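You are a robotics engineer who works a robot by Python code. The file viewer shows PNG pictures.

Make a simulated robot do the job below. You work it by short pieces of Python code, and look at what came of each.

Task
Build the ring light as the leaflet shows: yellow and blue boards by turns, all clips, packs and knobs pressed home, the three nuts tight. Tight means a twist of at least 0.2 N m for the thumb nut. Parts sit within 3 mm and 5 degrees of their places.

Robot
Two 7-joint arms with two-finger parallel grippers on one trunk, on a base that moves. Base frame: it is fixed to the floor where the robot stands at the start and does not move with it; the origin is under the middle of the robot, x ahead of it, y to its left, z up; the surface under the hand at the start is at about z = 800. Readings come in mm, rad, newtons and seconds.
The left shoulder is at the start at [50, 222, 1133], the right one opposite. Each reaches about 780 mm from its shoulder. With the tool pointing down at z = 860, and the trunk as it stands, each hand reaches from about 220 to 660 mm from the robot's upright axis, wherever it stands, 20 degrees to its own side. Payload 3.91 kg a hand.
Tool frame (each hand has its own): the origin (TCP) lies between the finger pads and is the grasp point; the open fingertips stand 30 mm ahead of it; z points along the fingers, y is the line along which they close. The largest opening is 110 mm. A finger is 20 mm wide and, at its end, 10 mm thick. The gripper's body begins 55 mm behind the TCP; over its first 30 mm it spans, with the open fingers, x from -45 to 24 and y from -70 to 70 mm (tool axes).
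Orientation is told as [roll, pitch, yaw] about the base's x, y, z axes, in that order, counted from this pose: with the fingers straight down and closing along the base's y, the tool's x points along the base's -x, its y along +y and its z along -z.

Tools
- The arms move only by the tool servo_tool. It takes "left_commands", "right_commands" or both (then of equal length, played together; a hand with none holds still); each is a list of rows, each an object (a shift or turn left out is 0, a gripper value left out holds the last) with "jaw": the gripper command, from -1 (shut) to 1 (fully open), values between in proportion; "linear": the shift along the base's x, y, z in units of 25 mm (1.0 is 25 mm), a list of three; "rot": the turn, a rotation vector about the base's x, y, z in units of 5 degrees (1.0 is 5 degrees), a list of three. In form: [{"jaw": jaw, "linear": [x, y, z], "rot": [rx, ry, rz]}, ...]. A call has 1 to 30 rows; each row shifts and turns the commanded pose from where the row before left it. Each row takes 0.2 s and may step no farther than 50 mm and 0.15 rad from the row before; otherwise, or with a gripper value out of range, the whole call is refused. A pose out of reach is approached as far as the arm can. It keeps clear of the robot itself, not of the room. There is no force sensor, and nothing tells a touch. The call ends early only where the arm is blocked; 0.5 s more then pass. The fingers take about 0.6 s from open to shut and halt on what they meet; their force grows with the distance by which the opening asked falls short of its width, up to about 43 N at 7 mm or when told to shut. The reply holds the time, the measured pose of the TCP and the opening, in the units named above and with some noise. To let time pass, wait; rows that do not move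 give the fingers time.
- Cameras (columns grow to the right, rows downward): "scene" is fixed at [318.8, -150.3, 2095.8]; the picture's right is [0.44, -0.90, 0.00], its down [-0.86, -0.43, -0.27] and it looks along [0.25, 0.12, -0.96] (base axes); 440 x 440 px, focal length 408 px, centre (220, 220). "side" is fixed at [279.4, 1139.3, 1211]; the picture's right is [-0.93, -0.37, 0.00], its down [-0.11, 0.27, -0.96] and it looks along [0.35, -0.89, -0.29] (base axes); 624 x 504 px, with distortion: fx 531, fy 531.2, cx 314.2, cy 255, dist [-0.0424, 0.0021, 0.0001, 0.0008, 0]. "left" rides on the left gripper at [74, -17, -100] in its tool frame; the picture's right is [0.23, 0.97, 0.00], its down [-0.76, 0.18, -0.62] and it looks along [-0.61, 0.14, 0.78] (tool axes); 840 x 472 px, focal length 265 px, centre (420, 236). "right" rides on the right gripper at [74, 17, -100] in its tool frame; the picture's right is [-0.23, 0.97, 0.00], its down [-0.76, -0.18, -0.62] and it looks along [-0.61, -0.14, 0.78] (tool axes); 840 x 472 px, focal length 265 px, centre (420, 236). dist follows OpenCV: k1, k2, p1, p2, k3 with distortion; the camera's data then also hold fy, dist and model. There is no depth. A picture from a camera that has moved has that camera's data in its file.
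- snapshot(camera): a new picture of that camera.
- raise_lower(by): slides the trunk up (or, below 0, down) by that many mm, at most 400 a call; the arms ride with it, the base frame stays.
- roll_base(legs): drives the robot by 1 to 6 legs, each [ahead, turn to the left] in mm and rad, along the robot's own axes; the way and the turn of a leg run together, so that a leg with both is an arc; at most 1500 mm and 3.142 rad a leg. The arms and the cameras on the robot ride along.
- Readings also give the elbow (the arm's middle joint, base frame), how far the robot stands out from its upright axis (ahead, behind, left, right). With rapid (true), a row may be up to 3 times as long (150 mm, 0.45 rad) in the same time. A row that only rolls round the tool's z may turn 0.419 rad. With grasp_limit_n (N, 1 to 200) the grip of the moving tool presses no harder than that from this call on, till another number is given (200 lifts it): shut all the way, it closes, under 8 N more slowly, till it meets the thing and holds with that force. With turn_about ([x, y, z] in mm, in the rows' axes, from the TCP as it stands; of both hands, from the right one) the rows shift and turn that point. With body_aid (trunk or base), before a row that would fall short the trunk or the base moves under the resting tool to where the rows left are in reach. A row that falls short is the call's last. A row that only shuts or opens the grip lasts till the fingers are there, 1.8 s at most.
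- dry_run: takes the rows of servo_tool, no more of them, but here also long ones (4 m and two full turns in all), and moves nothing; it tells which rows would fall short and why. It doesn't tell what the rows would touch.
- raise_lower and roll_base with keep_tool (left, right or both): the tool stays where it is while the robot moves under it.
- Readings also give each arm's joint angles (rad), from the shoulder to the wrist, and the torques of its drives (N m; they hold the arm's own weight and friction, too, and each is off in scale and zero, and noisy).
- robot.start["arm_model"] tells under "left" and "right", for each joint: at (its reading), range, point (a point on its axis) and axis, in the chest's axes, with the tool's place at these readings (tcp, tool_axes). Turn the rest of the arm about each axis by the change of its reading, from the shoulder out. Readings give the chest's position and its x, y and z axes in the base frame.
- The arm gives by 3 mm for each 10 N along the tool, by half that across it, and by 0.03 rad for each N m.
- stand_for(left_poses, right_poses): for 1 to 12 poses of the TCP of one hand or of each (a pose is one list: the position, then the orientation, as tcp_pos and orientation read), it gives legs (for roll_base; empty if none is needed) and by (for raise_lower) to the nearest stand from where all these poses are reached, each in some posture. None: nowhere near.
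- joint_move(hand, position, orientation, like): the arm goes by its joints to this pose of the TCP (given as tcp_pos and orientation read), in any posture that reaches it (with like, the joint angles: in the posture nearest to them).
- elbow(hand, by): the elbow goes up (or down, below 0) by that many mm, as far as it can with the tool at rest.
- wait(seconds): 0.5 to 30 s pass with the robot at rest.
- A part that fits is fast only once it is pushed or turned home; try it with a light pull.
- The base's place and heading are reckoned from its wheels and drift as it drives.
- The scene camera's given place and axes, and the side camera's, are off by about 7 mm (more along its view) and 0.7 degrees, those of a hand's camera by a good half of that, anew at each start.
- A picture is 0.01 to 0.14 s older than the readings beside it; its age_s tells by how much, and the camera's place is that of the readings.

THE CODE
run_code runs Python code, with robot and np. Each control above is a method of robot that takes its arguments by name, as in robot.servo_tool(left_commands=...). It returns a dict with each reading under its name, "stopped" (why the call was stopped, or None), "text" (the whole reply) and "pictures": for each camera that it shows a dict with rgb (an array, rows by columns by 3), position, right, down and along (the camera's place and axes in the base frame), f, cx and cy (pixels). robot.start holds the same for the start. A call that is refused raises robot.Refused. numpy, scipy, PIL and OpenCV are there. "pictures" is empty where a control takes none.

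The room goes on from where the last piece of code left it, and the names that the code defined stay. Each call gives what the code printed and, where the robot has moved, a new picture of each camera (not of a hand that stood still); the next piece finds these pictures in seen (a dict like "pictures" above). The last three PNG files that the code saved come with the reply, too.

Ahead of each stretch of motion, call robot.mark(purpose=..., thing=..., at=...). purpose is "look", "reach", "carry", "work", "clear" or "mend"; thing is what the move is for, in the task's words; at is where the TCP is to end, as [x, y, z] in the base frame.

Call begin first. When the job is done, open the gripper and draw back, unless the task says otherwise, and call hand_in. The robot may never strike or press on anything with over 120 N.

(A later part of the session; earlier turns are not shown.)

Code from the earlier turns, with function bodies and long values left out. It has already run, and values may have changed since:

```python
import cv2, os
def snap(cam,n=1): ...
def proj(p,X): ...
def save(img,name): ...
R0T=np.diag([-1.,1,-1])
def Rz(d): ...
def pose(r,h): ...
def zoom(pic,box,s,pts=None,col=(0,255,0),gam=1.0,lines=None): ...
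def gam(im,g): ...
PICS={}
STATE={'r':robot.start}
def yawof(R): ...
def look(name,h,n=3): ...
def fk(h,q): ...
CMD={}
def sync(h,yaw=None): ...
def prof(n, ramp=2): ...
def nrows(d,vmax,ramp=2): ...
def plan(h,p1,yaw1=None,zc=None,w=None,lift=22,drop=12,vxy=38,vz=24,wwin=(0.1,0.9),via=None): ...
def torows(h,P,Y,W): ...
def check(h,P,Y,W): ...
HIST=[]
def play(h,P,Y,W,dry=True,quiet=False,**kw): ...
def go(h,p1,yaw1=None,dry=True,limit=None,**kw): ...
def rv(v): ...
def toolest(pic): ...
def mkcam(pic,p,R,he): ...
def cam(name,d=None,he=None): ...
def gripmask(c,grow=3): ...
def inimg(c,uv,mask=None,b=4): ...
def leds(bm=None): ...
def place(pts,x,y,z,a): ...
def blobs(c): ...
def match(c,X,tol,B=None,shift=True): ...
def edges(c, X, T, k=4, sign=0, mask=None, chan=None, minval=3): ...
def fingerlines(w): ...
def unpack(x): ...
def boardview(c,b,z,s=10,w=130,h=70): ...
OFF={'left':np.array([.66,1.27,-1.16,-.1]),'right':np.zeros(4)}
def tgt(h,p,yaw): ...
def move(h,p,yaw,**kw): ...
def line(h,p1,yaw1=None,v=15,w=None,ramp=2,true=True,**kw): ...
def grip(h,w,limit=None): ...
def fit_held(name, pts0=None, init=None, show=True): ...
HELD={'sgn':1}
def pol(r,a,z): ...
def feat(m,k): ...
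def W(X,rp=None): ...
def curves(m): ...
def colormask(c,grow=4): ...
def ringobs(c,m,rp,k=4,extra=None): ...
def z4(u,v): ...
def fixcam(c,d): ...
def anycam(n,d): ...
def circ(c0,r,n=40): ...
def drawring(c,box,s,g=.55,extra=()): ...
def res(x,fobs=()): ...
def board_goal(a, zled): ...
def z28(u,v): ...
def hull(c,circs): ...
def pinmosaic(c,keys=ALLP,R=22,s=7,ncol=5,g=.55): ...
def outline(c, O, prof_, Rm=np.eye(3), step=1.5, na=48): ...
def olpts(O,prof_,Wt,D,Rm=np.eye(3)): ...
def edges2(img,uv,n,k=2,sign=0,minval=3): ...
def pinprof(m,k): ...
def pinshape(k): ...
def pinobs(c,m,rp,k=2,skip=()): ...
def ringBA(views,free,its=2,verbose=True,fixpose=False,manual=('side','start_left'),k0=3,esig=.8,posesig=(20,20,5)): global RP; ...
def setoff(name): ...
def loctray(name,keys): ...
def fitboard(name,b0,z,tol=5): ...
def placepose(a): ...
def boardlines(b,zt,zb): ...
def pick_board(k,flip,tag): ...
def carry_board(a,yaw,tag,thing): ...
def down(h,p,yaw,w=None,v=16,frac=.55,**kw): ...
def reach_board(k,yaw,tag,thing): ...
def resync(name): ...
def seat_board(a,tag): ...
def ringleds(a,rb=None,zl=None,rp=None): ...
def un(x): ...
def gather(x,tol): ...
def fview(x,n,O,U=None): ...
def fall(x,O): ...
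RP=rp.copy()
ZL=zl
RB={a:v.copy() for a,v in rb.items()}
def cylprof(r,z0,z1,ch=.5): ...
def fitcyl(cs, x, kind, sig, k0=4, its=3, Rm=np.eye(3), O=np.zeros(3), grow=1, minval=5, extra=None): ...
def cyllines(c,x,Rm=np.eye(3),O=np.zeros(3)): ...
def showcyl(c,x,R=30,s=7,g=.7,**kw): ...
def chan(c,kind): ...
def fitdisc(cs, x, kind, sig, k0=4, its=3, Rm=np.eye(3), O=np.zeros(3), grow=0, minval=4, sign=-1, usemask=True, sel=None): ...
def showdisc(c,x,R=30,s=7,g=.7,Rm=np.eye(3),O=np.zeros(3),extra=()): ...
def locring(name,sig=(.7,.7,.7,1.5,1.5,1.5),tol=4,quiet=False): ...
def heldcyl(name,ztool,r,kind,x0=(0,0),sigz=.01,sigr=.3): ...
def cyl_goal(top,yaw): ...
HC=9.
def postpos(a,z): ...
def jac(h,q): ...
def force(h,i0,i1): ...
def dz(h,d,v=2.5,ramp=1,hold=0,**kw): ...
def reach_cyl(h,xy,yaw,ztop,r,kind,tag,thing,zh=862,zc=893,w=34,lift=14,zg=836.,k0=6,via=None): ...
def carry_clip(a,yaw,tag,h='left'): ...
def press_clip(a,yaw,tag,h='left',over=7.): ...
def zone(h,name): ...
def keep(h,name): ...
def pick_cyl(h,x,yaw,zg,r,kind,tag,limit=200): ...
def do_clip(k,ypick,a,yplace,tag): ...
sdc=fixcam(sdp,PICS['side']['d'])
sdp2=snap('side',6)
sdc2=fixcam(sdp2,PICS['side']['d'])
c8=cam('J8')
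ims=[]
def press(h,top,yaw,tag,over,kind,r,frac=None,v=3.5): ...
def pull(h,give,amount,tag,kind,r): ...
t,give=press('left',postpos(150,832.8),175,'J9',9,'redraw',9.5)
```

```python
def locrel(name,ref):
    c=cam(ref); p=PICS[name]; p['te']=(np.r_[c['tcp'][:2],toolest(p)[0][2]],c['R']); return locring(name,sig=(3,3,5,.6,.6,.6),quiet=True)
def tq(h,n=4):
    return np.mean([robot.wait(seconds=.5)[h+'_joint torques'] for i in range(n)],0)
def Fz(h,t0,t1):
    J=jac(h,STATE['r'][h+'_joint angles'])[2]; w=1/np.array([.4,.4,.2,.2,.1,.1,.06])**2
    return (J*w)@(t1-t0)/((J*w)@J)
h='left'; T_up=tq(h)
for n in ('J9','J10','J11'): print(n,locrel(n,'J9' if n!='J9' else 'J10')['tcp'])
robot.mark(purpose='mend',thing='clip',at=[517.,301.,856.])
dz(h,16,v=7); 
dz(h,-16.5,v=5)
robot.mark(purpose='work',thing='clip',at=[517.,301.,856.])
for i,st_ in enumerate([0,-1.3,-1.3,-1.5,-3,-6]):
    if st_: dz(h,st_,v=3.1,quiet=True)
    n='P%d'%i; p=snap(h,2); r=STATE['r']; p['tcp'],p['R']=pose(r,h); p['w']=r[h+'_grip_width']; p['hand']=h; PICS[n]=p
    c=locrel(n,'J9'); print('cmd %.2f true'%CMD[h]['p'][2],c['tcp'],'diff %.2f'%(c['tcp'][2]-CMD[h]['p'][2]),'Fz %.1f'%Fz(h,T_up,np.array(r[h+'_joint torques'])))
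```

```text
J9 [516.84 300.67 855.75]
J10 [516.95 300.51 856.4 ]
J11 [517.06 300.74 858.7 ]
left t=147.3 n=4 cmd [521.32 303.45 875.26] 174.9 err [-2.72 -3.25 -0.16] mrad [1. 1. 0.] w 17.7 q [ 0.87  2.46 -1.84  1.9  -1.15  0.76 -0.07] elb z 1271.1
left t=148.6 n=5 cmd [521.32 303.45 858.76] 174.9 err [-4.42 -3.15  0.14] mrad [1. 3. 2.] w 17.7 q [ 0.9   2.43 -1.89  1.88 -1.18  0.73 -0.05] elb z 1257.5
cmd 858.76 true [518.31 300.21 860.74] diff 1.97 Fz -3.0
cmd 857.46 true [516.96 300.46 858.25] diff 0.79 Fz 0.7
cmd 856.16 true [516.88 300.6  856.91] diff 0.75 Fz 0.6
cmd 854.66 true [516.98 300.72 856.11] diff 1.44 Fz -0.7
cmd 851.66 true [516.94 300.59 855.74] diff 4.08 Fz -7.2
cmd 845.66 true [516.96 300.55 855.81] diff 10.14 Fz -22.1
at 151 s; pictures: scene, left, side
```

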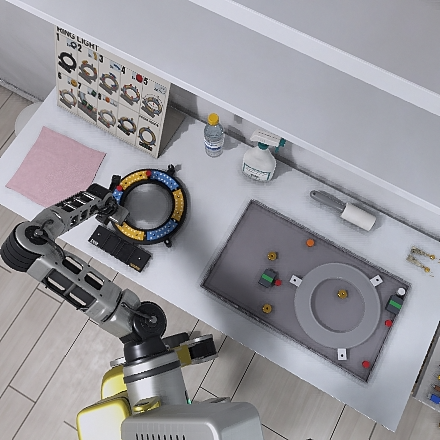

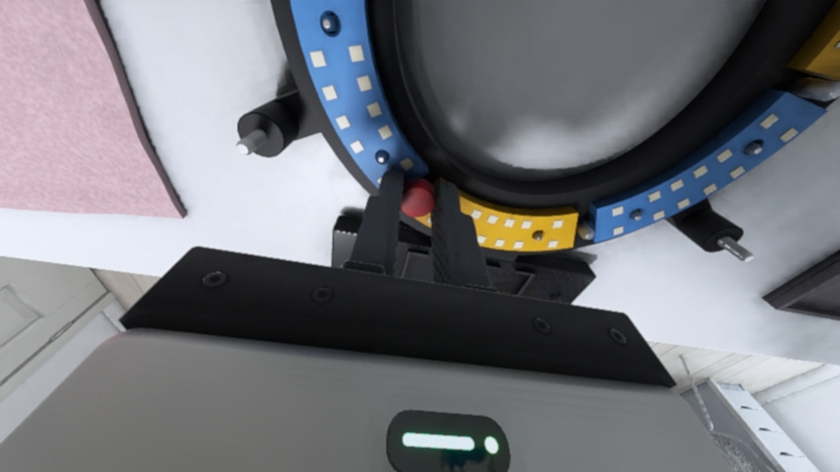

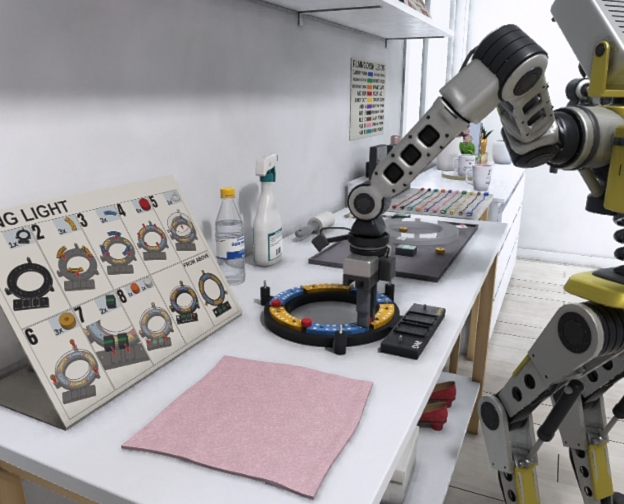

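```python
def probe(h,n,ref):
    t=tq(h,3); p=snap(h,2); r=robot.wait(seconds=.5); STATE['r']=r; p['tcp'],p['R']=pose(r,h); p['w']=r[h+'_grip_width']; p['hand']=h; PICS[n]=p
    c=locrel(n,ref); print('cmd %.2f true'%CMD[h]['p'][2],c['tcp'],'diff %.2f'%(c['tcp'][2]-CMD[h]['p'][2]),'Fz %.1f'%Fz(h,T_up,t),'read z',p['tcp'][2]); return c['tcp'][2]
z0=probe(h,'Q','J9')
for i,st_ in enumerate([10.6,.7,.6]):
    dz(h,st_,v=3.5,quiet=True); z=probe(h,'Q%d'%i,'J9')
    if z>857: break
```

```text
cmd 845.66 true [516.96 300.56 855.81] diff 10.14 Fz -18.9 read z 855.5
cmd 856.26 true [517.02 300.84 856.75] diff 0.48 Fz 4.9 read z 857.3
cmd 856.96 true [517.01 300.85 856.67] diff -0.29 Fz 4.5 read z 857.2
cmd 857.56 true [517.07 300.64 857.26] diff -0.31 Fz 7.1 read z 856.6
at 161 s; pictures: scene, side
```

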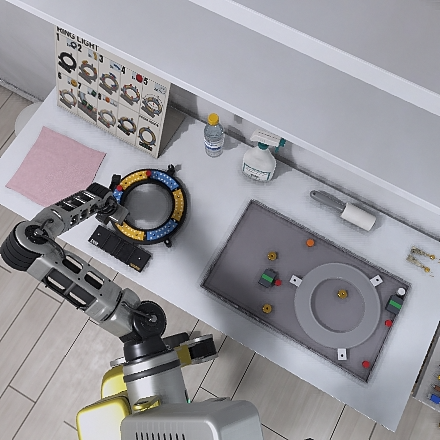

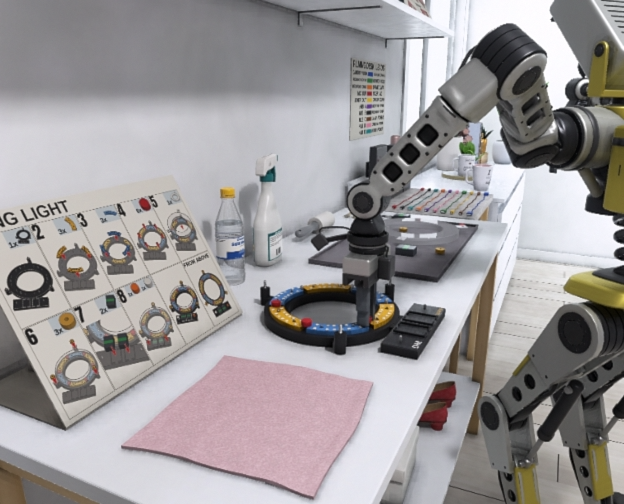

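```python
for i,st_ in enumerate([.8,.9]):
    dz(h,st_,v=3.5,quiet=True); z=probe(h,'Q%d'%(i+3),'J9')
for hh in HIST[-16:]: print(hh['cmd'][2],hh['p']-hh['cmd'],hh['tq'])
print(T_up,jac(h,STATE['r']['left_joint angles'])[2])
for n in ('P1','P3','P5','Q','Q0','Q2','Q4'): heldcyl(n,HELD['zt'],9.55,'redraw',x0=(-1.9,0),sigr=.1)
```

```text
cmd 858.36 true [517.11 300.84 858.11] diff -0.25 Fz 5.7 read z 858.4
cmd 859.26 true [517.06 300.46 858.82] diff -0.45 Fz 3.9 read z 858.7
877.8 [-3.87 -2.49  1.3 ] [-3.62, 6.68, 3.69, -2.64, 0.14, 0.0, 0.09]
846.0604368489824 [-1.92 -1.75  8.84] [-1.26, -0.09, 0.76, -1.39, -0.14, -1.44, 0.15]
857.4632675494263 [-3.72 -3.85 -0.36] [-3.36, 6.82, 5.42, -1.96, 0.15, -0.62, 0.11]
859.2632675494262 [-3.82 -2.55 -0.56] [-3.16, 6.3, 5.14, -2.78, 0.12, -0.72, 0.2]
875.2632675494262 [-2.72 -3.25 -0.16] [-3.79, 6.79, 3.36, -2.51, 0.04, -0.04, 0.1]
858.7632675494262 [-4.42 -3.15  0.14] [-3.22, 5.57, 3.64, -2.16, 0.1, -0.46, 0.12]
857.4632675494263 [-3.32 -2.65  0.64] [-2.63, 5.61, 4.57, -2.6, 0.02, -0.79, 0.19]
856.1632675494263 [-4.02 -2.95  0.84] [-2.64, 5.82, 4.4, -2.77, 0.04, -0.53, 0.09]
854.6632675494263 [-4.02 -2.85  0.84] [-3.77, 5.14, 4.34, -2.33, -0.12, -0.94, 0.22]
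851.6632675494263 [-4.12 -2.85  3.84] [-2.12, 3.61, 2.87, -2.6, -0.09, -0.8, 0.06]
845.6632675494263 [-4.12 -2.85  9.84] [-1.42, 0.08, -0.03, -1.83, -0.17, -0.99, 0.12]
856.2632675494264 [-3.32 -3.25  0.64] [-3.71, 7.23, 5.66, -3.61, -0.09, -0.97, 0.1]
856.9632675494264 [-3.32 -3.25  0.34] [-2.77, 6.49, 5.39, -3.74, -0.18, -0.97, 0.09]
857.5632675494264 [-3.32 -3.35 -0.26] [-3.11, 6.84, 5.8, -3.3, -0.07, -1.01, 0.2]
858.3632675494264 [-2.22 -2.45 -1.56] [-2.53, 7.27, 5.39, -3.64, -0.04, -0.91, 0.19]
859.2632675494264 [-4.22 -2.85 -1.06] [-3.56, 6.67, 5.53, -2.29, 0.04, -0.9, 0.19]
[-2.99  6.34  4.18 -2.43  0.08 -0.43  0.13] [-0.05  0.23  0.18 -0.09 -0.    0.    0.  ]
P1 held top [-1.92  0.26 23.08  9.61] [0.09 0.19 0.01 0.06] [34]
P3 held top [-1.84  0.06 23.08  9.63] [0.1  0.19 0.01 0.07] [29]
P5 held top [-1.81  0.05 23.08  9.65] [0.09 0.16 0.01 0.06] [31]
Q held top [-1.8  -0.01 23.08  9.65] [0.1  0.18 0.01 0.06] [31]
Q0 held top [-1.88  0.18 23.08  9.62] [0.08 0.15 0.01 0.06] [30]
Q2 held top [-1.89  0.14 23.08  9.62] [0.08 0.15 0.01 0.06] [30]
Q4 held top [-1.94  0.27 23.08  9.59] [0.09 0.17 0.01 0.06] [34]
at 166 s; pictures: scene, side
```

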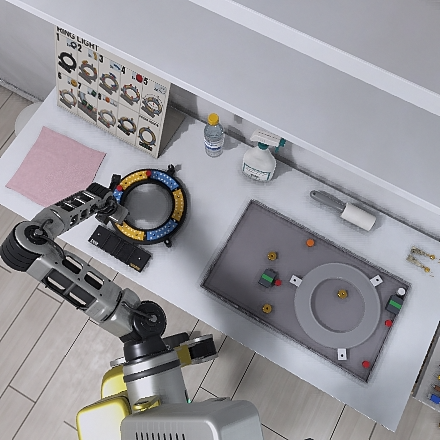

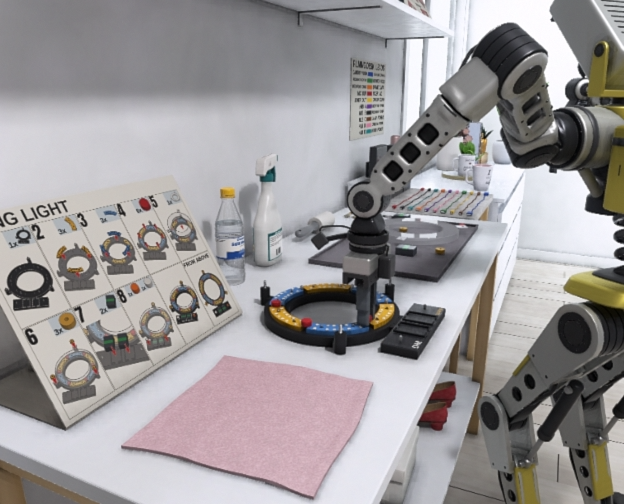

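```python
robot.mark(purpose='mend',thing='clip',at=[516.5,301.,856.])
line(h,CMD[h]['p']+[0,0,16],v=7,ramp=1,true=False,dry=False)
look('R0',h,3); c=locring('R0'); setoff('R0'); T_free=tq(h,2); print(T_free)
pg=np.array([516.5,300.6,855.9]); robot.mark(purpose='work',thing='clip',at=[516.5,300.6,856.])
down(h,pg-[0,0,17],175,v=4,frac=.15,dry=False)
z=probe(h,'R1','J9'); print(STATE['r']['left_joint torques'],force(h,-2,-1)); heldcyl('R1',HELD['zt'],9.55,'redraw',x0=(-1.9,0),sigr=.1)
give=z-CMD[h]['p'][2]
dz(h,give+3.5,v=4.5); z2=probe(h,'R2','J9'); print(STATE['r']['left_joint torques'],force(h,-3,-1)); heldcyl('R2',HELD['zt'],9.55,'redraw',x0=(-1.9,0),sigr=.1)
```

```text
left t=167.1 n=4 cmd [521.32 303.45 875.26] 174.9 err [-1.72 -0.55 -0.46] mrad [2. 1. 0.] w 17.7 q [ 0.88  2.46 -1.85  1.89 -1.15  0.77 -0.07] elb z 1267.2
R0 cam rel [  74.49  -16.06 -101.24] rot dev mrad [-0.57 -1.18 -1.18]
R0 leds 31 edge 30 pins 5 d [-0.79 -1.65 -1.22 -0.02  0.02  1.59] sd [0.08 0.09 0.14] tcp [518.95 300.83 874.09] vs cmd [-2.36 -2.62 -1.17]
[-3.64  6.18  3.56 -2.55  0.02 -0.1   0.15]
left t=170.6 n=11 cmd [518.86 303.22 840.07] 174.9 err [-2.36 -2.82 15.23] mrad [ 3. -3.  4.] w 17.7 q [ 0.9   2.41 -1.91  1.87 -1.17  0.7  -0.06] elb z 1258.5
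cmd 840.07 true [515.63 300.36 855.68] diff 15.61 Fz -37.2 read z 855.3
[-1.47, -2.52, -2.11, 1.25, -0.02, -0.59, 0.17] [  4.06   0.41 -42.94   0.07   0.04  -0.06]
R1 held top [-1.89  0.04 23.08  9.64] [0.09 0.18 0.01 0.06] [34]
left t=174.3 n=6 cmd [518.86 303.22 859.18] 174.9 err [-1.66 -2.02 -0.48] mrad [0. 1. 4.] w 17.7 q [ 0.9   2.43 -1.9   1.89 -1.18  0.73 -0.06] elb z 1262.6
cmd 859.18 true [515.56 300.85 859.19] diff 0.00 Fz -1.4 read z 858.8
[-3.72, 5.96, 3.32, -2.75, 0.04, -0.07, 0.17] [ 0.36  0.8  -0.5  -0.04 -0.02 -0.03]
R2 held top [-1.91  0.21 23.08  9.57] [0.07 0.15 0.01 0.05] [34]
at 176 s; pictures: scene, side
```

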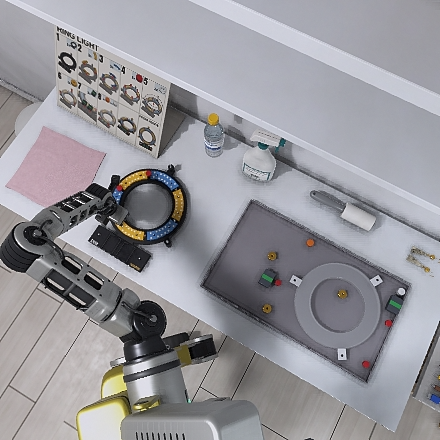

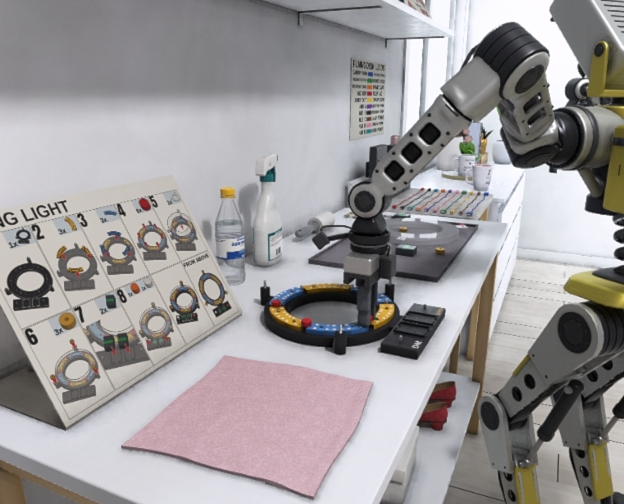

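```python
robot.mark(purpose='mend',thing='clip',at=[516.3,300.7,856.])
line(h,CMD[h]['p']+[0.5,0,15],v=7,ramp=1,true=False,dry=False)
robot.mark(purpose='work',thing='clip',at=[516.3,300.7,856.])
p=CMD[h]['p'].copy(); p[2]=848.5
line(h,p,v=4,true=False,dry=False)
z=probe(h,'R3','J9'); print(STATE['r']['left_joint torques'])
dz(h,6.0,v=2.5); z=probe(h,'R4','J9'); print(STATE['r']['left_joint torques'])
dz(h,15,v=2.5,grasp_limit_n=2); print(STATE['r']['left_grip_width'])
look('R5',h,2)
save(zoom(PICS['R5'],(370,130,470,230),7,gam=.6),'b.png')
```

```text
left t=177.4 n=4 cmd [519.36 303.22 874.18] 174.9 err [-2.36 -2.42  0.22] mrad [1. 1. 4.] w 17.7 q [ 0.88  2.47 -1.85  1.9  -1.16  0.76 -0.07] elb z 1266.8
left t=179.4 n=9 cmd [519.36 303.22 848.5 ] 174.9 err [-2.96 -1.82  8.4 ] mrad [1. 1. 6.] w 17.7 q [ 0.9   2.42 -1.91  1.87 -1.17  0.71 -0.06] elb z 1258.2
cmd 848.50 true [516.24 300.96 855.69] diff 7.19 Fz -14.6 read z 856.9
[-2.55, 1.98, 1.61, -1.14, -0.02, -0.78, 0.19]
left t=182.6 n=4 cmd [519.36 303.22 854.5 ] 174.9 err [-2.56 -2.02  2.4 ] mrad [0. 3. 6.] w 17.7 q [ 0.89  2.42 -1.9   1.88 -1.17  0.71 -0.06] elb z 1261.2
cmd 854.50 true [516.72 300.36 855.69] diff 1.19 Fz -0.4 read z 855.9
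[-3.46, 5.74, 4.23, -2.56, -0.02, -0.69, 0.17]
left t=186.6 n=8 cmd [519.36 303.22 869.5 ] 174.9 err [-2.06 -1.72 -0.5 ] mrad [ 2.  4. -5.] w 18.5 q [ 0.87  2.45 -1.86  1.9  -1.16  0.74 -0.07] elb z 1269.0
18.5
R5 cam rel [  73.21  -16.23 -100.26] rot dev mrad [ 0.67  0.08 -1.07]
at 187 s; pictures: scene, left, side, b.png
```

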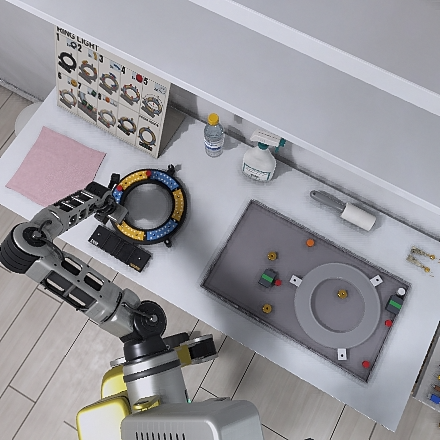

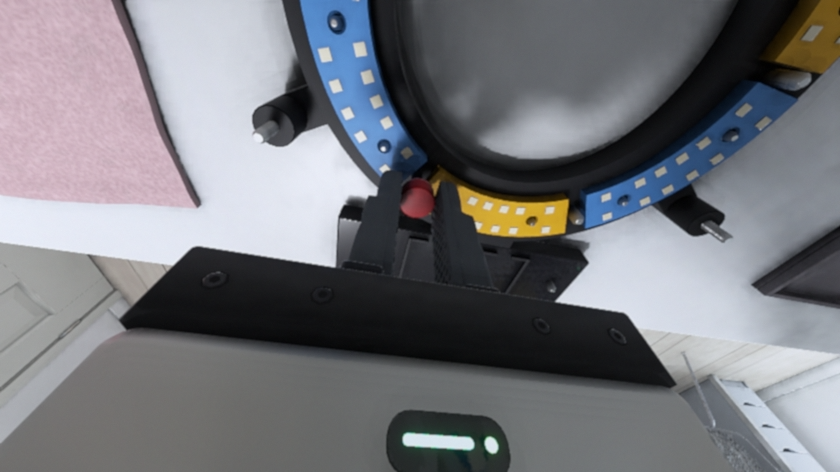

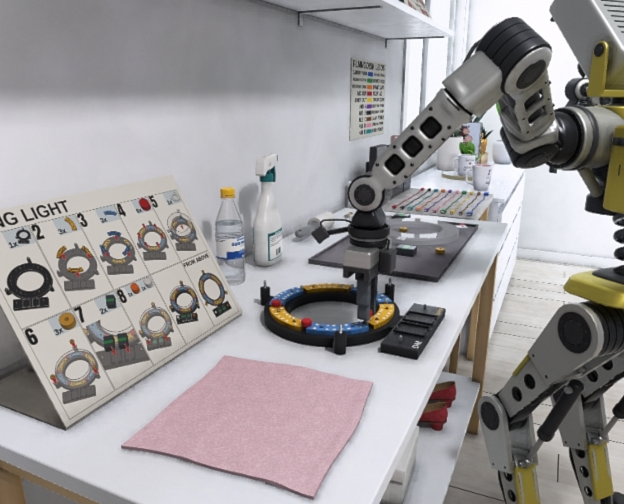

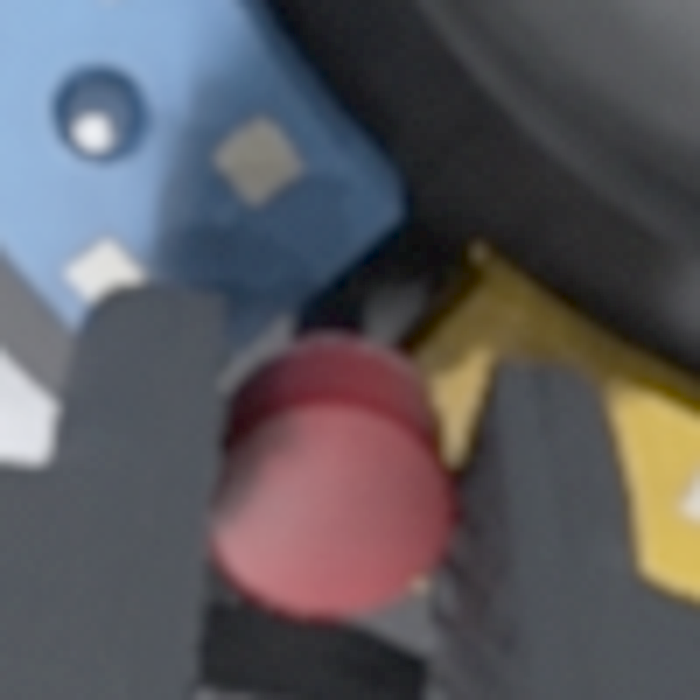

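```python
h='left'; robot.mark(purpose='mend',thing='clip',at=[505.,195.,857.])
grip(h,0,limit=200); OFF[h]=np.array([-3.1,-2.6,0,.1])
x=heldcyl('R5',HELD['zt'],9.55,'redraw',x0=(-1.9,0),sigr=.1)
p=cyl_goal(postpos(-150,837+HC),175)
move(h,p,175,zc=893,lift=10,drop=8)
look('S0',h,3); c=locring('S0'); setoff('S0'); heldcyl('S0',HELD['zt'],9.55,'redraw',x0=(-1.9,0),sigr=.1); T_up=tq(h,2); print(T_up,'to go',cyl_goal(postpos(-150,837+HC),175)-c['tcp'])
BIAS=Rz(175)@R0T@np.array([-1.3,0,0])   # measured clip centre when centred on a post
t,give=press(h,postpos(-150,832.8)+BIAS,175,'S1',7.5,'redraw',9.55)
dz(h,give-1.2,v=2.5); probe(h,'S2','S1'); print(STATE['r']['left_joint torques'])
play(h,[CMD[h]['p']]*5,[CMD[h]['yaw']]*5,[0]*5,dry=False,grasp_limit_n=2); probe(h,'S3','S1'); print(STATE['r']['left_joint torques'],STATE['r']['left_grip_width'])
dz(h,4.5,v=1); probe(h,'S4','S1'); print(STATE['r']['left_joint torques'],STATE['r']['left_grip_width'])
for n in ('S1','S3','S4'): heldcyl(n,HELD['zt'],9.55,'redraw',x0=(-1.5,0),sigr=.1)
save(np.hstack([zoom(PICS[n],(380,150,460,230),6,gam=.6) for n in ('S1','S3','S4')]),'b.png')
```

```text
left t=187.1 n=1 cmd [519.36 303.22 869.5 ] 174.9 err [-2.06 -1.72 -0.5 ] mrad [ 2.  4. -5.] w 18.0 q [ 0.88  2.45 -1.86  1.89 -1.16  0.74 -0.07] elb z 1269.0
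R5 held top [-2.17  0.   23.08  9.6 ] [0.08 0.13 0.01 0.06] [34]
left t=188.8 n=6 cmd [511.37 197.65 869.08] 174.9 err [-1.17 -4.05 -1.08] mrad [-1. -2. -4.] w 18.0 q [ 0.65  2.39 -1.66  2.21 -1.37  0.6   0.43] elb z 1293.7
S0 cam rel [ 72.91 -18.3  -99.37] rot dev mrad [-0.89 -3.3   1.93]
S0 leds 29 edge 27 pins 5 d [ 0.6  -0.32 -0.37 -3.06  0.4   2.38] sd [0.07 0.1  0.1 ] tcp [510.34 193.86 867.43] vs cmd [-1.03 -3.79 -1.65]
S0 held top [-1.93  0.21 23.08  9.64] [0.1  0.17 0.01 0.08] [31]
[-1.28  7.4   3.08 -1.58  0.06 -0.03  0.08] to go [-2.28  1.41  1.65]
left t=191.4 n=8 cmd [507.79 199.17 850.03] 175.1 err [-1.39 -3.87  7.17] mrad [ 2. -4.  1.] w 18.0 q [ 0.64  2.36 -1.7   2.2  -1.42  0.55  0.47] elb z 1292.8
S1 cam rel [ 72.88 -17.68 -98.77] rot dev mrad [-1.78  0.34  2.36]
S1 leds 20 edge 27 pins 4 d [-0.31 -0.07 -0.87 -2.78  0.    2.02] sd [0.06 0.08 0.1 ] tcp [505.66 195.54 855.84] vs cmd [-2.13 -3.63  5.81]
S1 held top [-1.95  0.17 23.08  9.61] [0.08 0.19 0.01 0.07] [28]
top [503.8  195.48 832.75] wanted [504.81 195.35 832.8 ] give 7.5 F [  0.75   2.41 -20.21  -0.03   0.09   0.04]
left t=192.5 n=4 cmd [507.79 199.17 856.29] 175.1 err [-1.39 -3.57  1.01] mrad [-0. -4.  1.] w 18.0 q [ 0.64  2.37 -1.7   2.21 -1.41  0.55  0.47] elb z 1289.4
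cmd 856.29 true [505.6  195.76 855.61] diff -0.68 Fz -3.1 read z 857.3
[-2.27, 7.85, 1.72, -1.57, -0.06, 0.49, 0.12]
left t=195.6 n=5 cmd [507.79 199.17 856.29] 175.1 err [-1.19 -3.57  1.01] mrad [ 3. -2.  3.] w 18.6 q [ 0.64  2.36 -1.7   2.21 -1.42  0.55  0.47] elb z 1285.7
cmd 856.29 true [505.74 195.96 855.78] diff -0.50 Fz -1.9 read z 857.3
[-2.04, 7.56, 1.96, -1.81, -0.03, 0.43, 0.16] 18.6
left t=199.2 n=6 cmd [507.79 199.17 860.79] 175.1 err [-2.59 -2.97 -0.09] mrad [ 2. -2.  4.] w 18.6 q [ 0.64  2.38 -1.69  2.21 -1.4   0.56  0.46] elb z 1290.9
cmd 860.79 true [505.07 196.64 860.21] diff -0.57 Fz -2.1 read z 860.7
[-1.77, 7.46, 2.06, -1.51, 0.05, 0.15, 0.21] 18.6
S1 held top [-1.94  0.09 23.08  9.64] [0.08 0.19 0.01 0.07] [29]
S3 held top [-1.91  0.17 23.08  9.64] [0.08 0.17 0.01 0.08] [30]
S4 held top [-1.95  0.19 23.08  9.63] [0.09 0.16 0.01 0.07] [33]
at 201 s; pictures: scene, left, side, b.png
```

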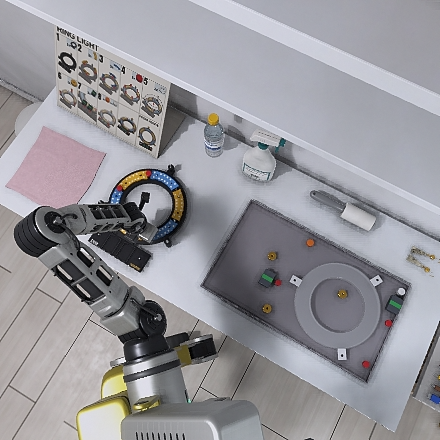

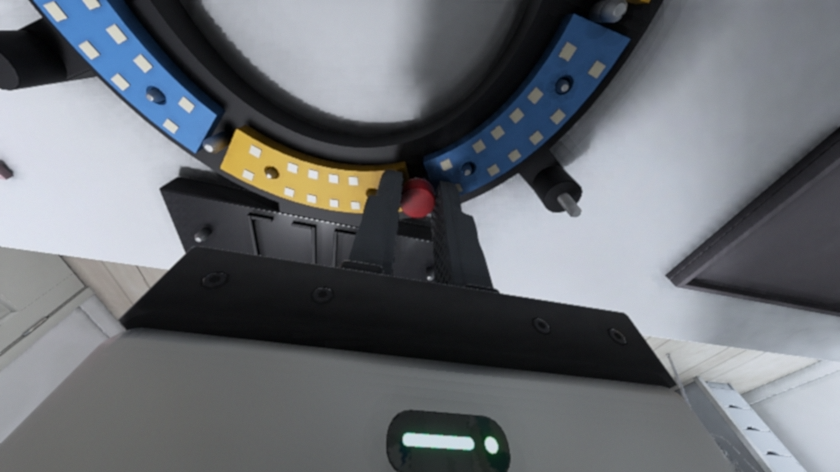

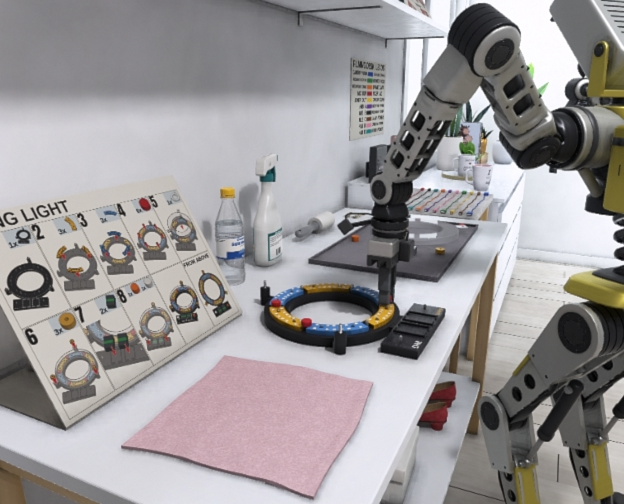

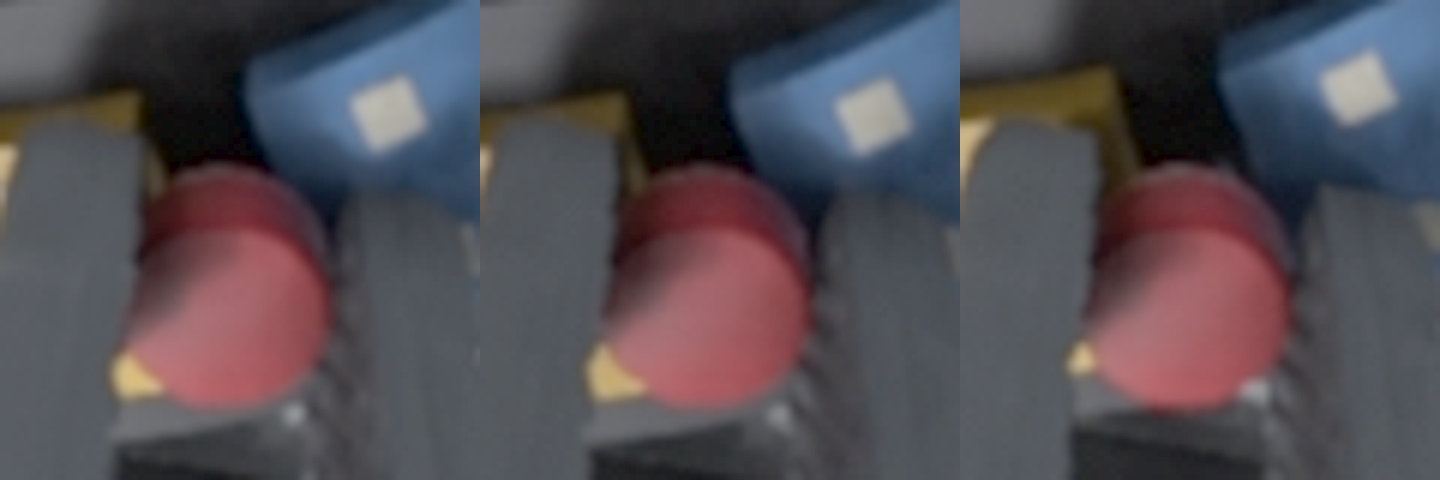

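```python
def wallview(c,b,r,z0,s=16,a0=-27,a1=27,hh=16):
    # unrolled cylinder wall of radius r of board pose b
    aa=np.radians(np.arange(a0,a1,np.degrees(1/s/r))); zz=z0+hh-4-np.arange(0,hh,1/s)
    A,Z=np.meshgrid(aa,zz); X=place(np.stack([r*np.cos(A.ravel())-106,r*np.sin(A.ravel()),Z.ravel()],1),b[0],b[1],0,b[2])
    m=(proj(c,X)-.5).reshape(A.shape+(2,)).astype(np.float32); im=gam(cv2.remap(c['rgb'],m[...,0],m[...,1],cv2.INTER_CUBIC),.6).copy()
    for z in (0,4,8): cv2.line(im,(0,int((hh-4-z)*s)),(40,int((hh-4-z)*s)),(0,255,0),1); cv2.line(im,(im.shape[1]//2,int((hh-4-z)*s)),(im.shape[1]//2+40,int((hh-4-z)*s)),(0,255,0),1)
    return im
def bpose(a): p=W(pol(106,a,0)+[RB[a][0],RB[a][1],0]); return [p[0],p[1],RP[2]+a+RB[a][2]]
c=cam('A3'); by3,_=fitboard('A3',[672.9,-126.3,-4.48],812.4); print(by3)
ims=[wallview(c,by3,92,by3[3]-8.9),wallview(cam('C2'),bpose(-60),92,ZL-8.9),wallview(cam('G2'),bpose(0),92,ZL-8.9),wallview(cam('F2'),bpose(180),92,ZL-8.9),wallview(cam('J8'),bpose(-120),92,ZL-8.9)]
save(np.vstack(ims),'a.png')
save(zoom(PICS['I2'],(540,0,700,110),8,gam=.6),'b.png')
```

```text
[ 672.9  -126.54   -4.36  812.31]
at 201 s; pictures: a.png, b.png
```

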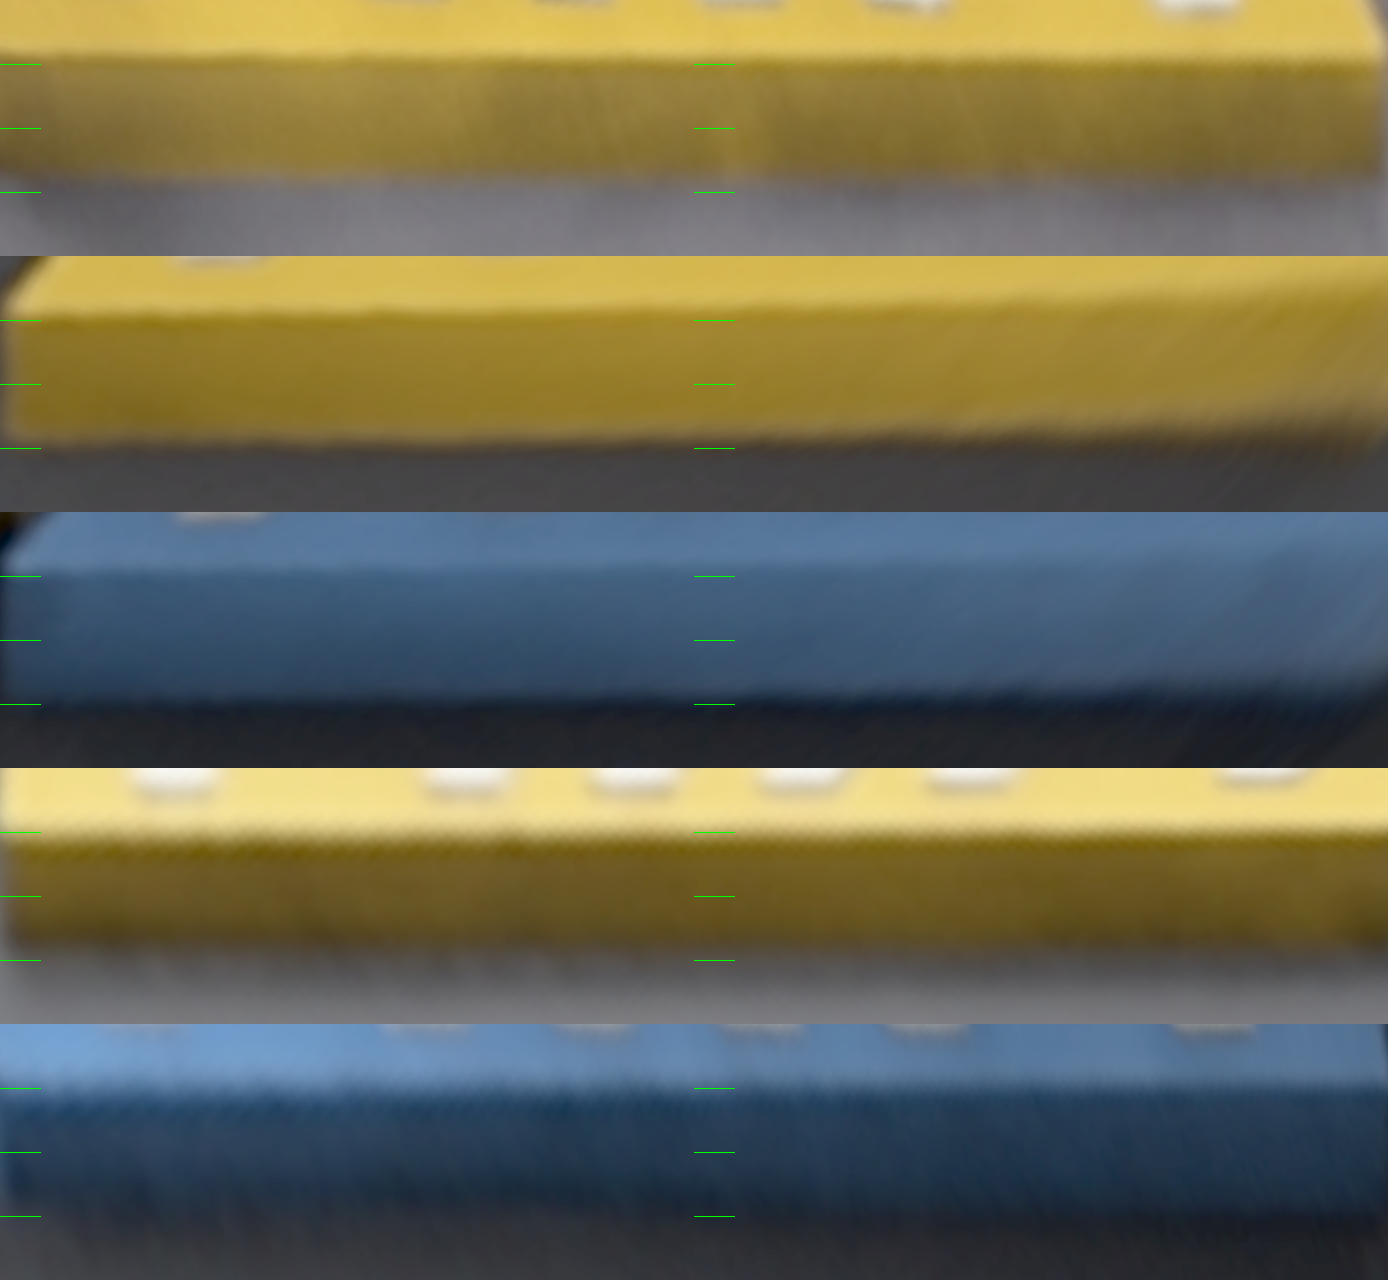

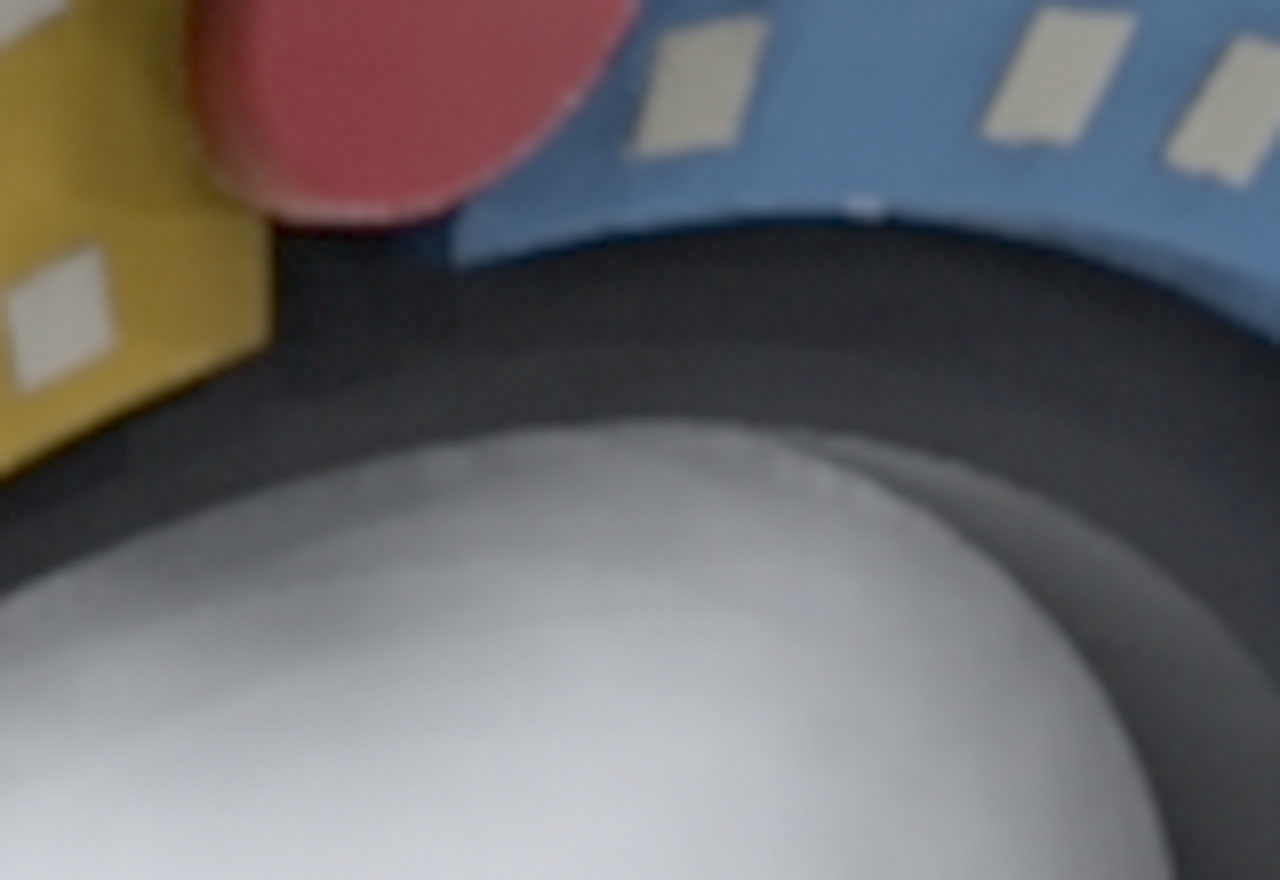

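```python
h='left'; robot.mark(purpose='mend',thing='clip',at=[505.5,196.,856.])
grip(h,0,limit=200)
line(h,CMD[h]['p']+[0.3,-.3,20],v=7,ramp=1,true=False,dry=False)
robot.mark(purpose='work',thing='clip',at=[505.5,196.,856.])
p=CMD[h]['p'].copy(); p[2]=850.
line(h,p,v=4,true=False,dry=False); probe(h,'T0','S1')
dz(h,5.5,v=1.3,ramp=2,quiet=True); z0=probe(h,'T1','S1'); print(STATE['r']['left_joint torques'])
for i in range(6):
    dz(h,.5,v=.26,ramp=0,quiet=True); z=probe(h,'T%d'%(i+2),'S1'); print('   ',STATE['r']['left_joint torques'])
    if z-z0>.8 or z-CMD[h]['p'][2]<-1.9: break
```

```text
left t=201.7 n=1 cmd [507.79 199.17 860.79] 175.1 err [-2.59 -3.17  0.01] mrad [ 3. -1.  1.] w 17.8 q [ 0.64  2.38 -1.69  2.21 -1.4   0.56  0.46] elb z 1290.9
left t=202.8 n=4 cmd [508.09 198.87 880.79] 175.1 err [-2.49 -3.57 -0.89] mrad [ 3. -0.  1.] w 17.8 q [ 0.65  2.44 -1.65  2.23 -1.34  0.62  0.41] elb z 1303.8
left t=205.1 n=10 cmd [508.09 198.87 850.  ] 175.1 err [-1.49 -2.77  6.4 ] mrad [ 4. -4.  3.] w 17.8 q [ 0.65  2.36 -1.71  2.2  -1.43  0.56  0.48] elb z 1289.5
cmd 850.00 true [506.07 195.73 855.78] diff 5.78 Fz -21.9 read z 856.4
cmd 855.50 true [505.48 195.47 855.78] diff 0.28 Fz -7.4 read z 855.4
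[-2.2, 6.87, 1.93, -1.43, 0.01, 0.52, 0.14]
cmd 856.00 true [505.53 195.27 855.77] diff -0.23 Fz -4.5 read z 855.4
    [-1.55, 6.86, 1.96, -1.24, 0.06, 0.18, 0.14]
cmd 856.50 true [505.58 195.65 855.72] diff -0.78 Fz -3.3 read z 855.5
    [-1.93, 7.62, 2.03, -1.27, -0.04, 0.51, 0.17]
cmd 857.00 true [505.65 195.72 856.5 ] diff -0.50 Fz -2.8 read z 856.0
    [-2.56, 8.21, 1.85, -1.7, -0.01, 0.6, 0.13]
cmd 857.50 true [505.78 195.64 856.58] diff -0.92 Fz -1.7 read z 856.0
    [-1.25, 7.77, 2.43, -1.5, 0.04, 0.15, 0.09]
at 222 s; pictures: scene, left, side
```

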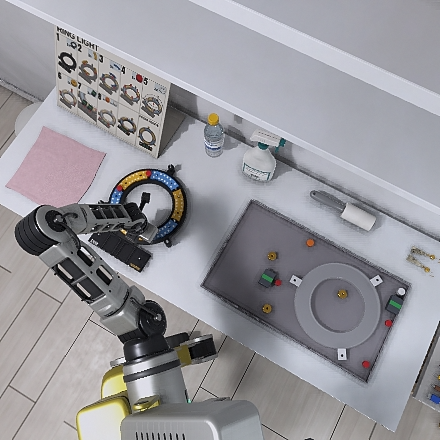

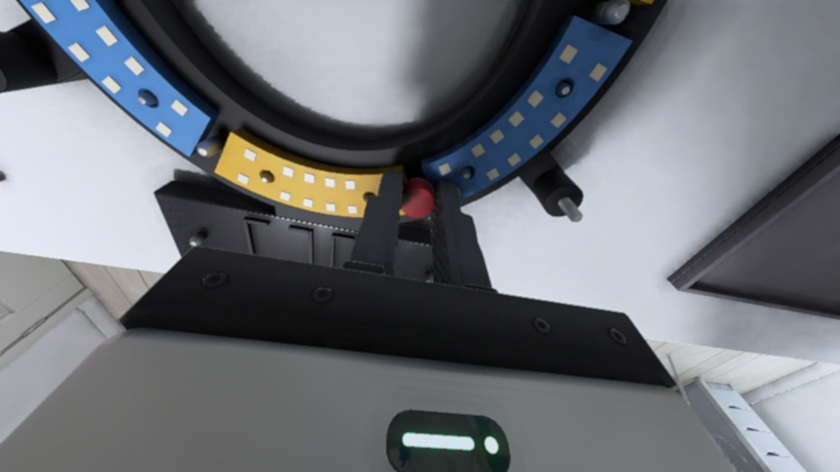

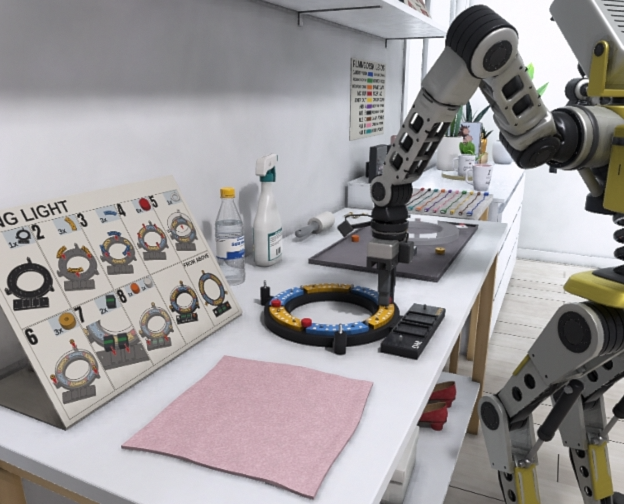

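```python
h='left'; robot.mark(purpose='mend',thing='clip',at=[505.5,196.,856.])
line(h,CMD[h]['p']+[0,0,45],v=14,ramp=1,true=False,dry=False)
p=CMD[h]['p'].copy(); p[2]=857.3
line(h,p,v=8,true=False,dry=False)
grip(h,26); look('U0',h,3); c=locring('U0'); x0=np.r_[postpos(-150,832.8),9.5]; print(fitdisc([c],x0,'redraw',[2,2,.01,.2]),x0)
robot.mark(purpose='work',thing='clip',at=[505.,195.5,863.])
line(h,CMD[h]['p']+[-.8,0,11],v=5,ramp=1,true=False,dry=False)
grip(h,0)
p=CMD[h]['p'].copy(); p[2]=862.8+.7-7.5
line(h,p,v=2.5,true=False,dry=False); probe(h,'U1','S1'); print(STATE['r']['left_joint torques'],STATE['r']['left_grip_width'])
save(np.hstack([zoom(PICS[n],(380,150,460,230),7,gam=.6) for n in ('U0','U1')]),'b.png')
```

```text
left t=223.2 n=5 cmd [508.09 198.87 902.5 ] 175.1 err [-1.69 -3.67  0.8 ] mrad [ 1. -2.  3.] w 17.8 q [ 0.67  2.5  -1.6   2.25 -1.27  0.69  0.35] elb z 1313.0
left t=225.1 n=8 cmd [508.09 198.87 857.3 ] 175.1 err [-3.19 -3.07 -0.4 ] mrad [ 2. -2.  6.] w 17.8 q [ 0.65  2.37 -1.7   2.21 -1.42  0.56  0.48] elb z 1290.6
left t=225.9 n=1 cmd [508.09 198.87 857.3 ] 175.1 err [-3.49 -2.87 -0.5 ] mrad [ 2. -2.  6.] w 26.2 q [ 0.65  2.37 -1.7   2.21 -1.42  0.56  0.48] elb z 1290.6
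U0 cam rel [ 75.16 -17.51 -98.92] rot dev mrad [-0.2  -0.91  5.59]
U0 leds 26 edge 28 pins 5 d [ 0.56 -1.   -0.31 -1.46  0.5   3.39] sd [0.06 0.08 0.09] tcp [505.61 195.25 856.07] vs cmd [-2.48 -3.62 -1.23]
(array([504.83, 194.81, 832.8 ,   9.55]), array([0.06, 0.1 , 0.01, 0.06]), [57]) [506.11 195.23 832.8    9.5 ]
left t=227.0 n=4 cmd [507.29 198.87 868.3 ] 175.1 err [-1.79 -1.87 -1.  ] mrad [ 2. -1.  2.] w 26.2 q [ 0.65  2.4  -1.68  2.22 -1.39  0.59  0.45] elb z 1293.9
left t=227.6 n=1 cmd [507.29 198.87 868.3 ] 175.1 err [-1.69 -1.87 -1.  ] mrad [ 2. -1.  2.] w 0.0 q [ 0.65  2.4  -1.68  2.22 -1.38  0.59  0.45] elb z 1293.9
left t=229.1 n=7 cmd [507.29 198.87 856.  ] 175.1 err [-2.99 -2.77  9.6 ] mrad [  4. -10.   6.] w 0.0 q [ 0.64  2.39 -1.69  2.22 -1.4   0.57  0.46] elb z 1294.3
cmd 856.00 true [504.95 195.37 865.52] diff 9.52 Fz -24.6 read z 865.6
[-1.44, 1.29, -0.09, -0.5, -0.06, -0.25, 0.14] 0.0
at 231 s; pictures: scene, left, side, b.png
```

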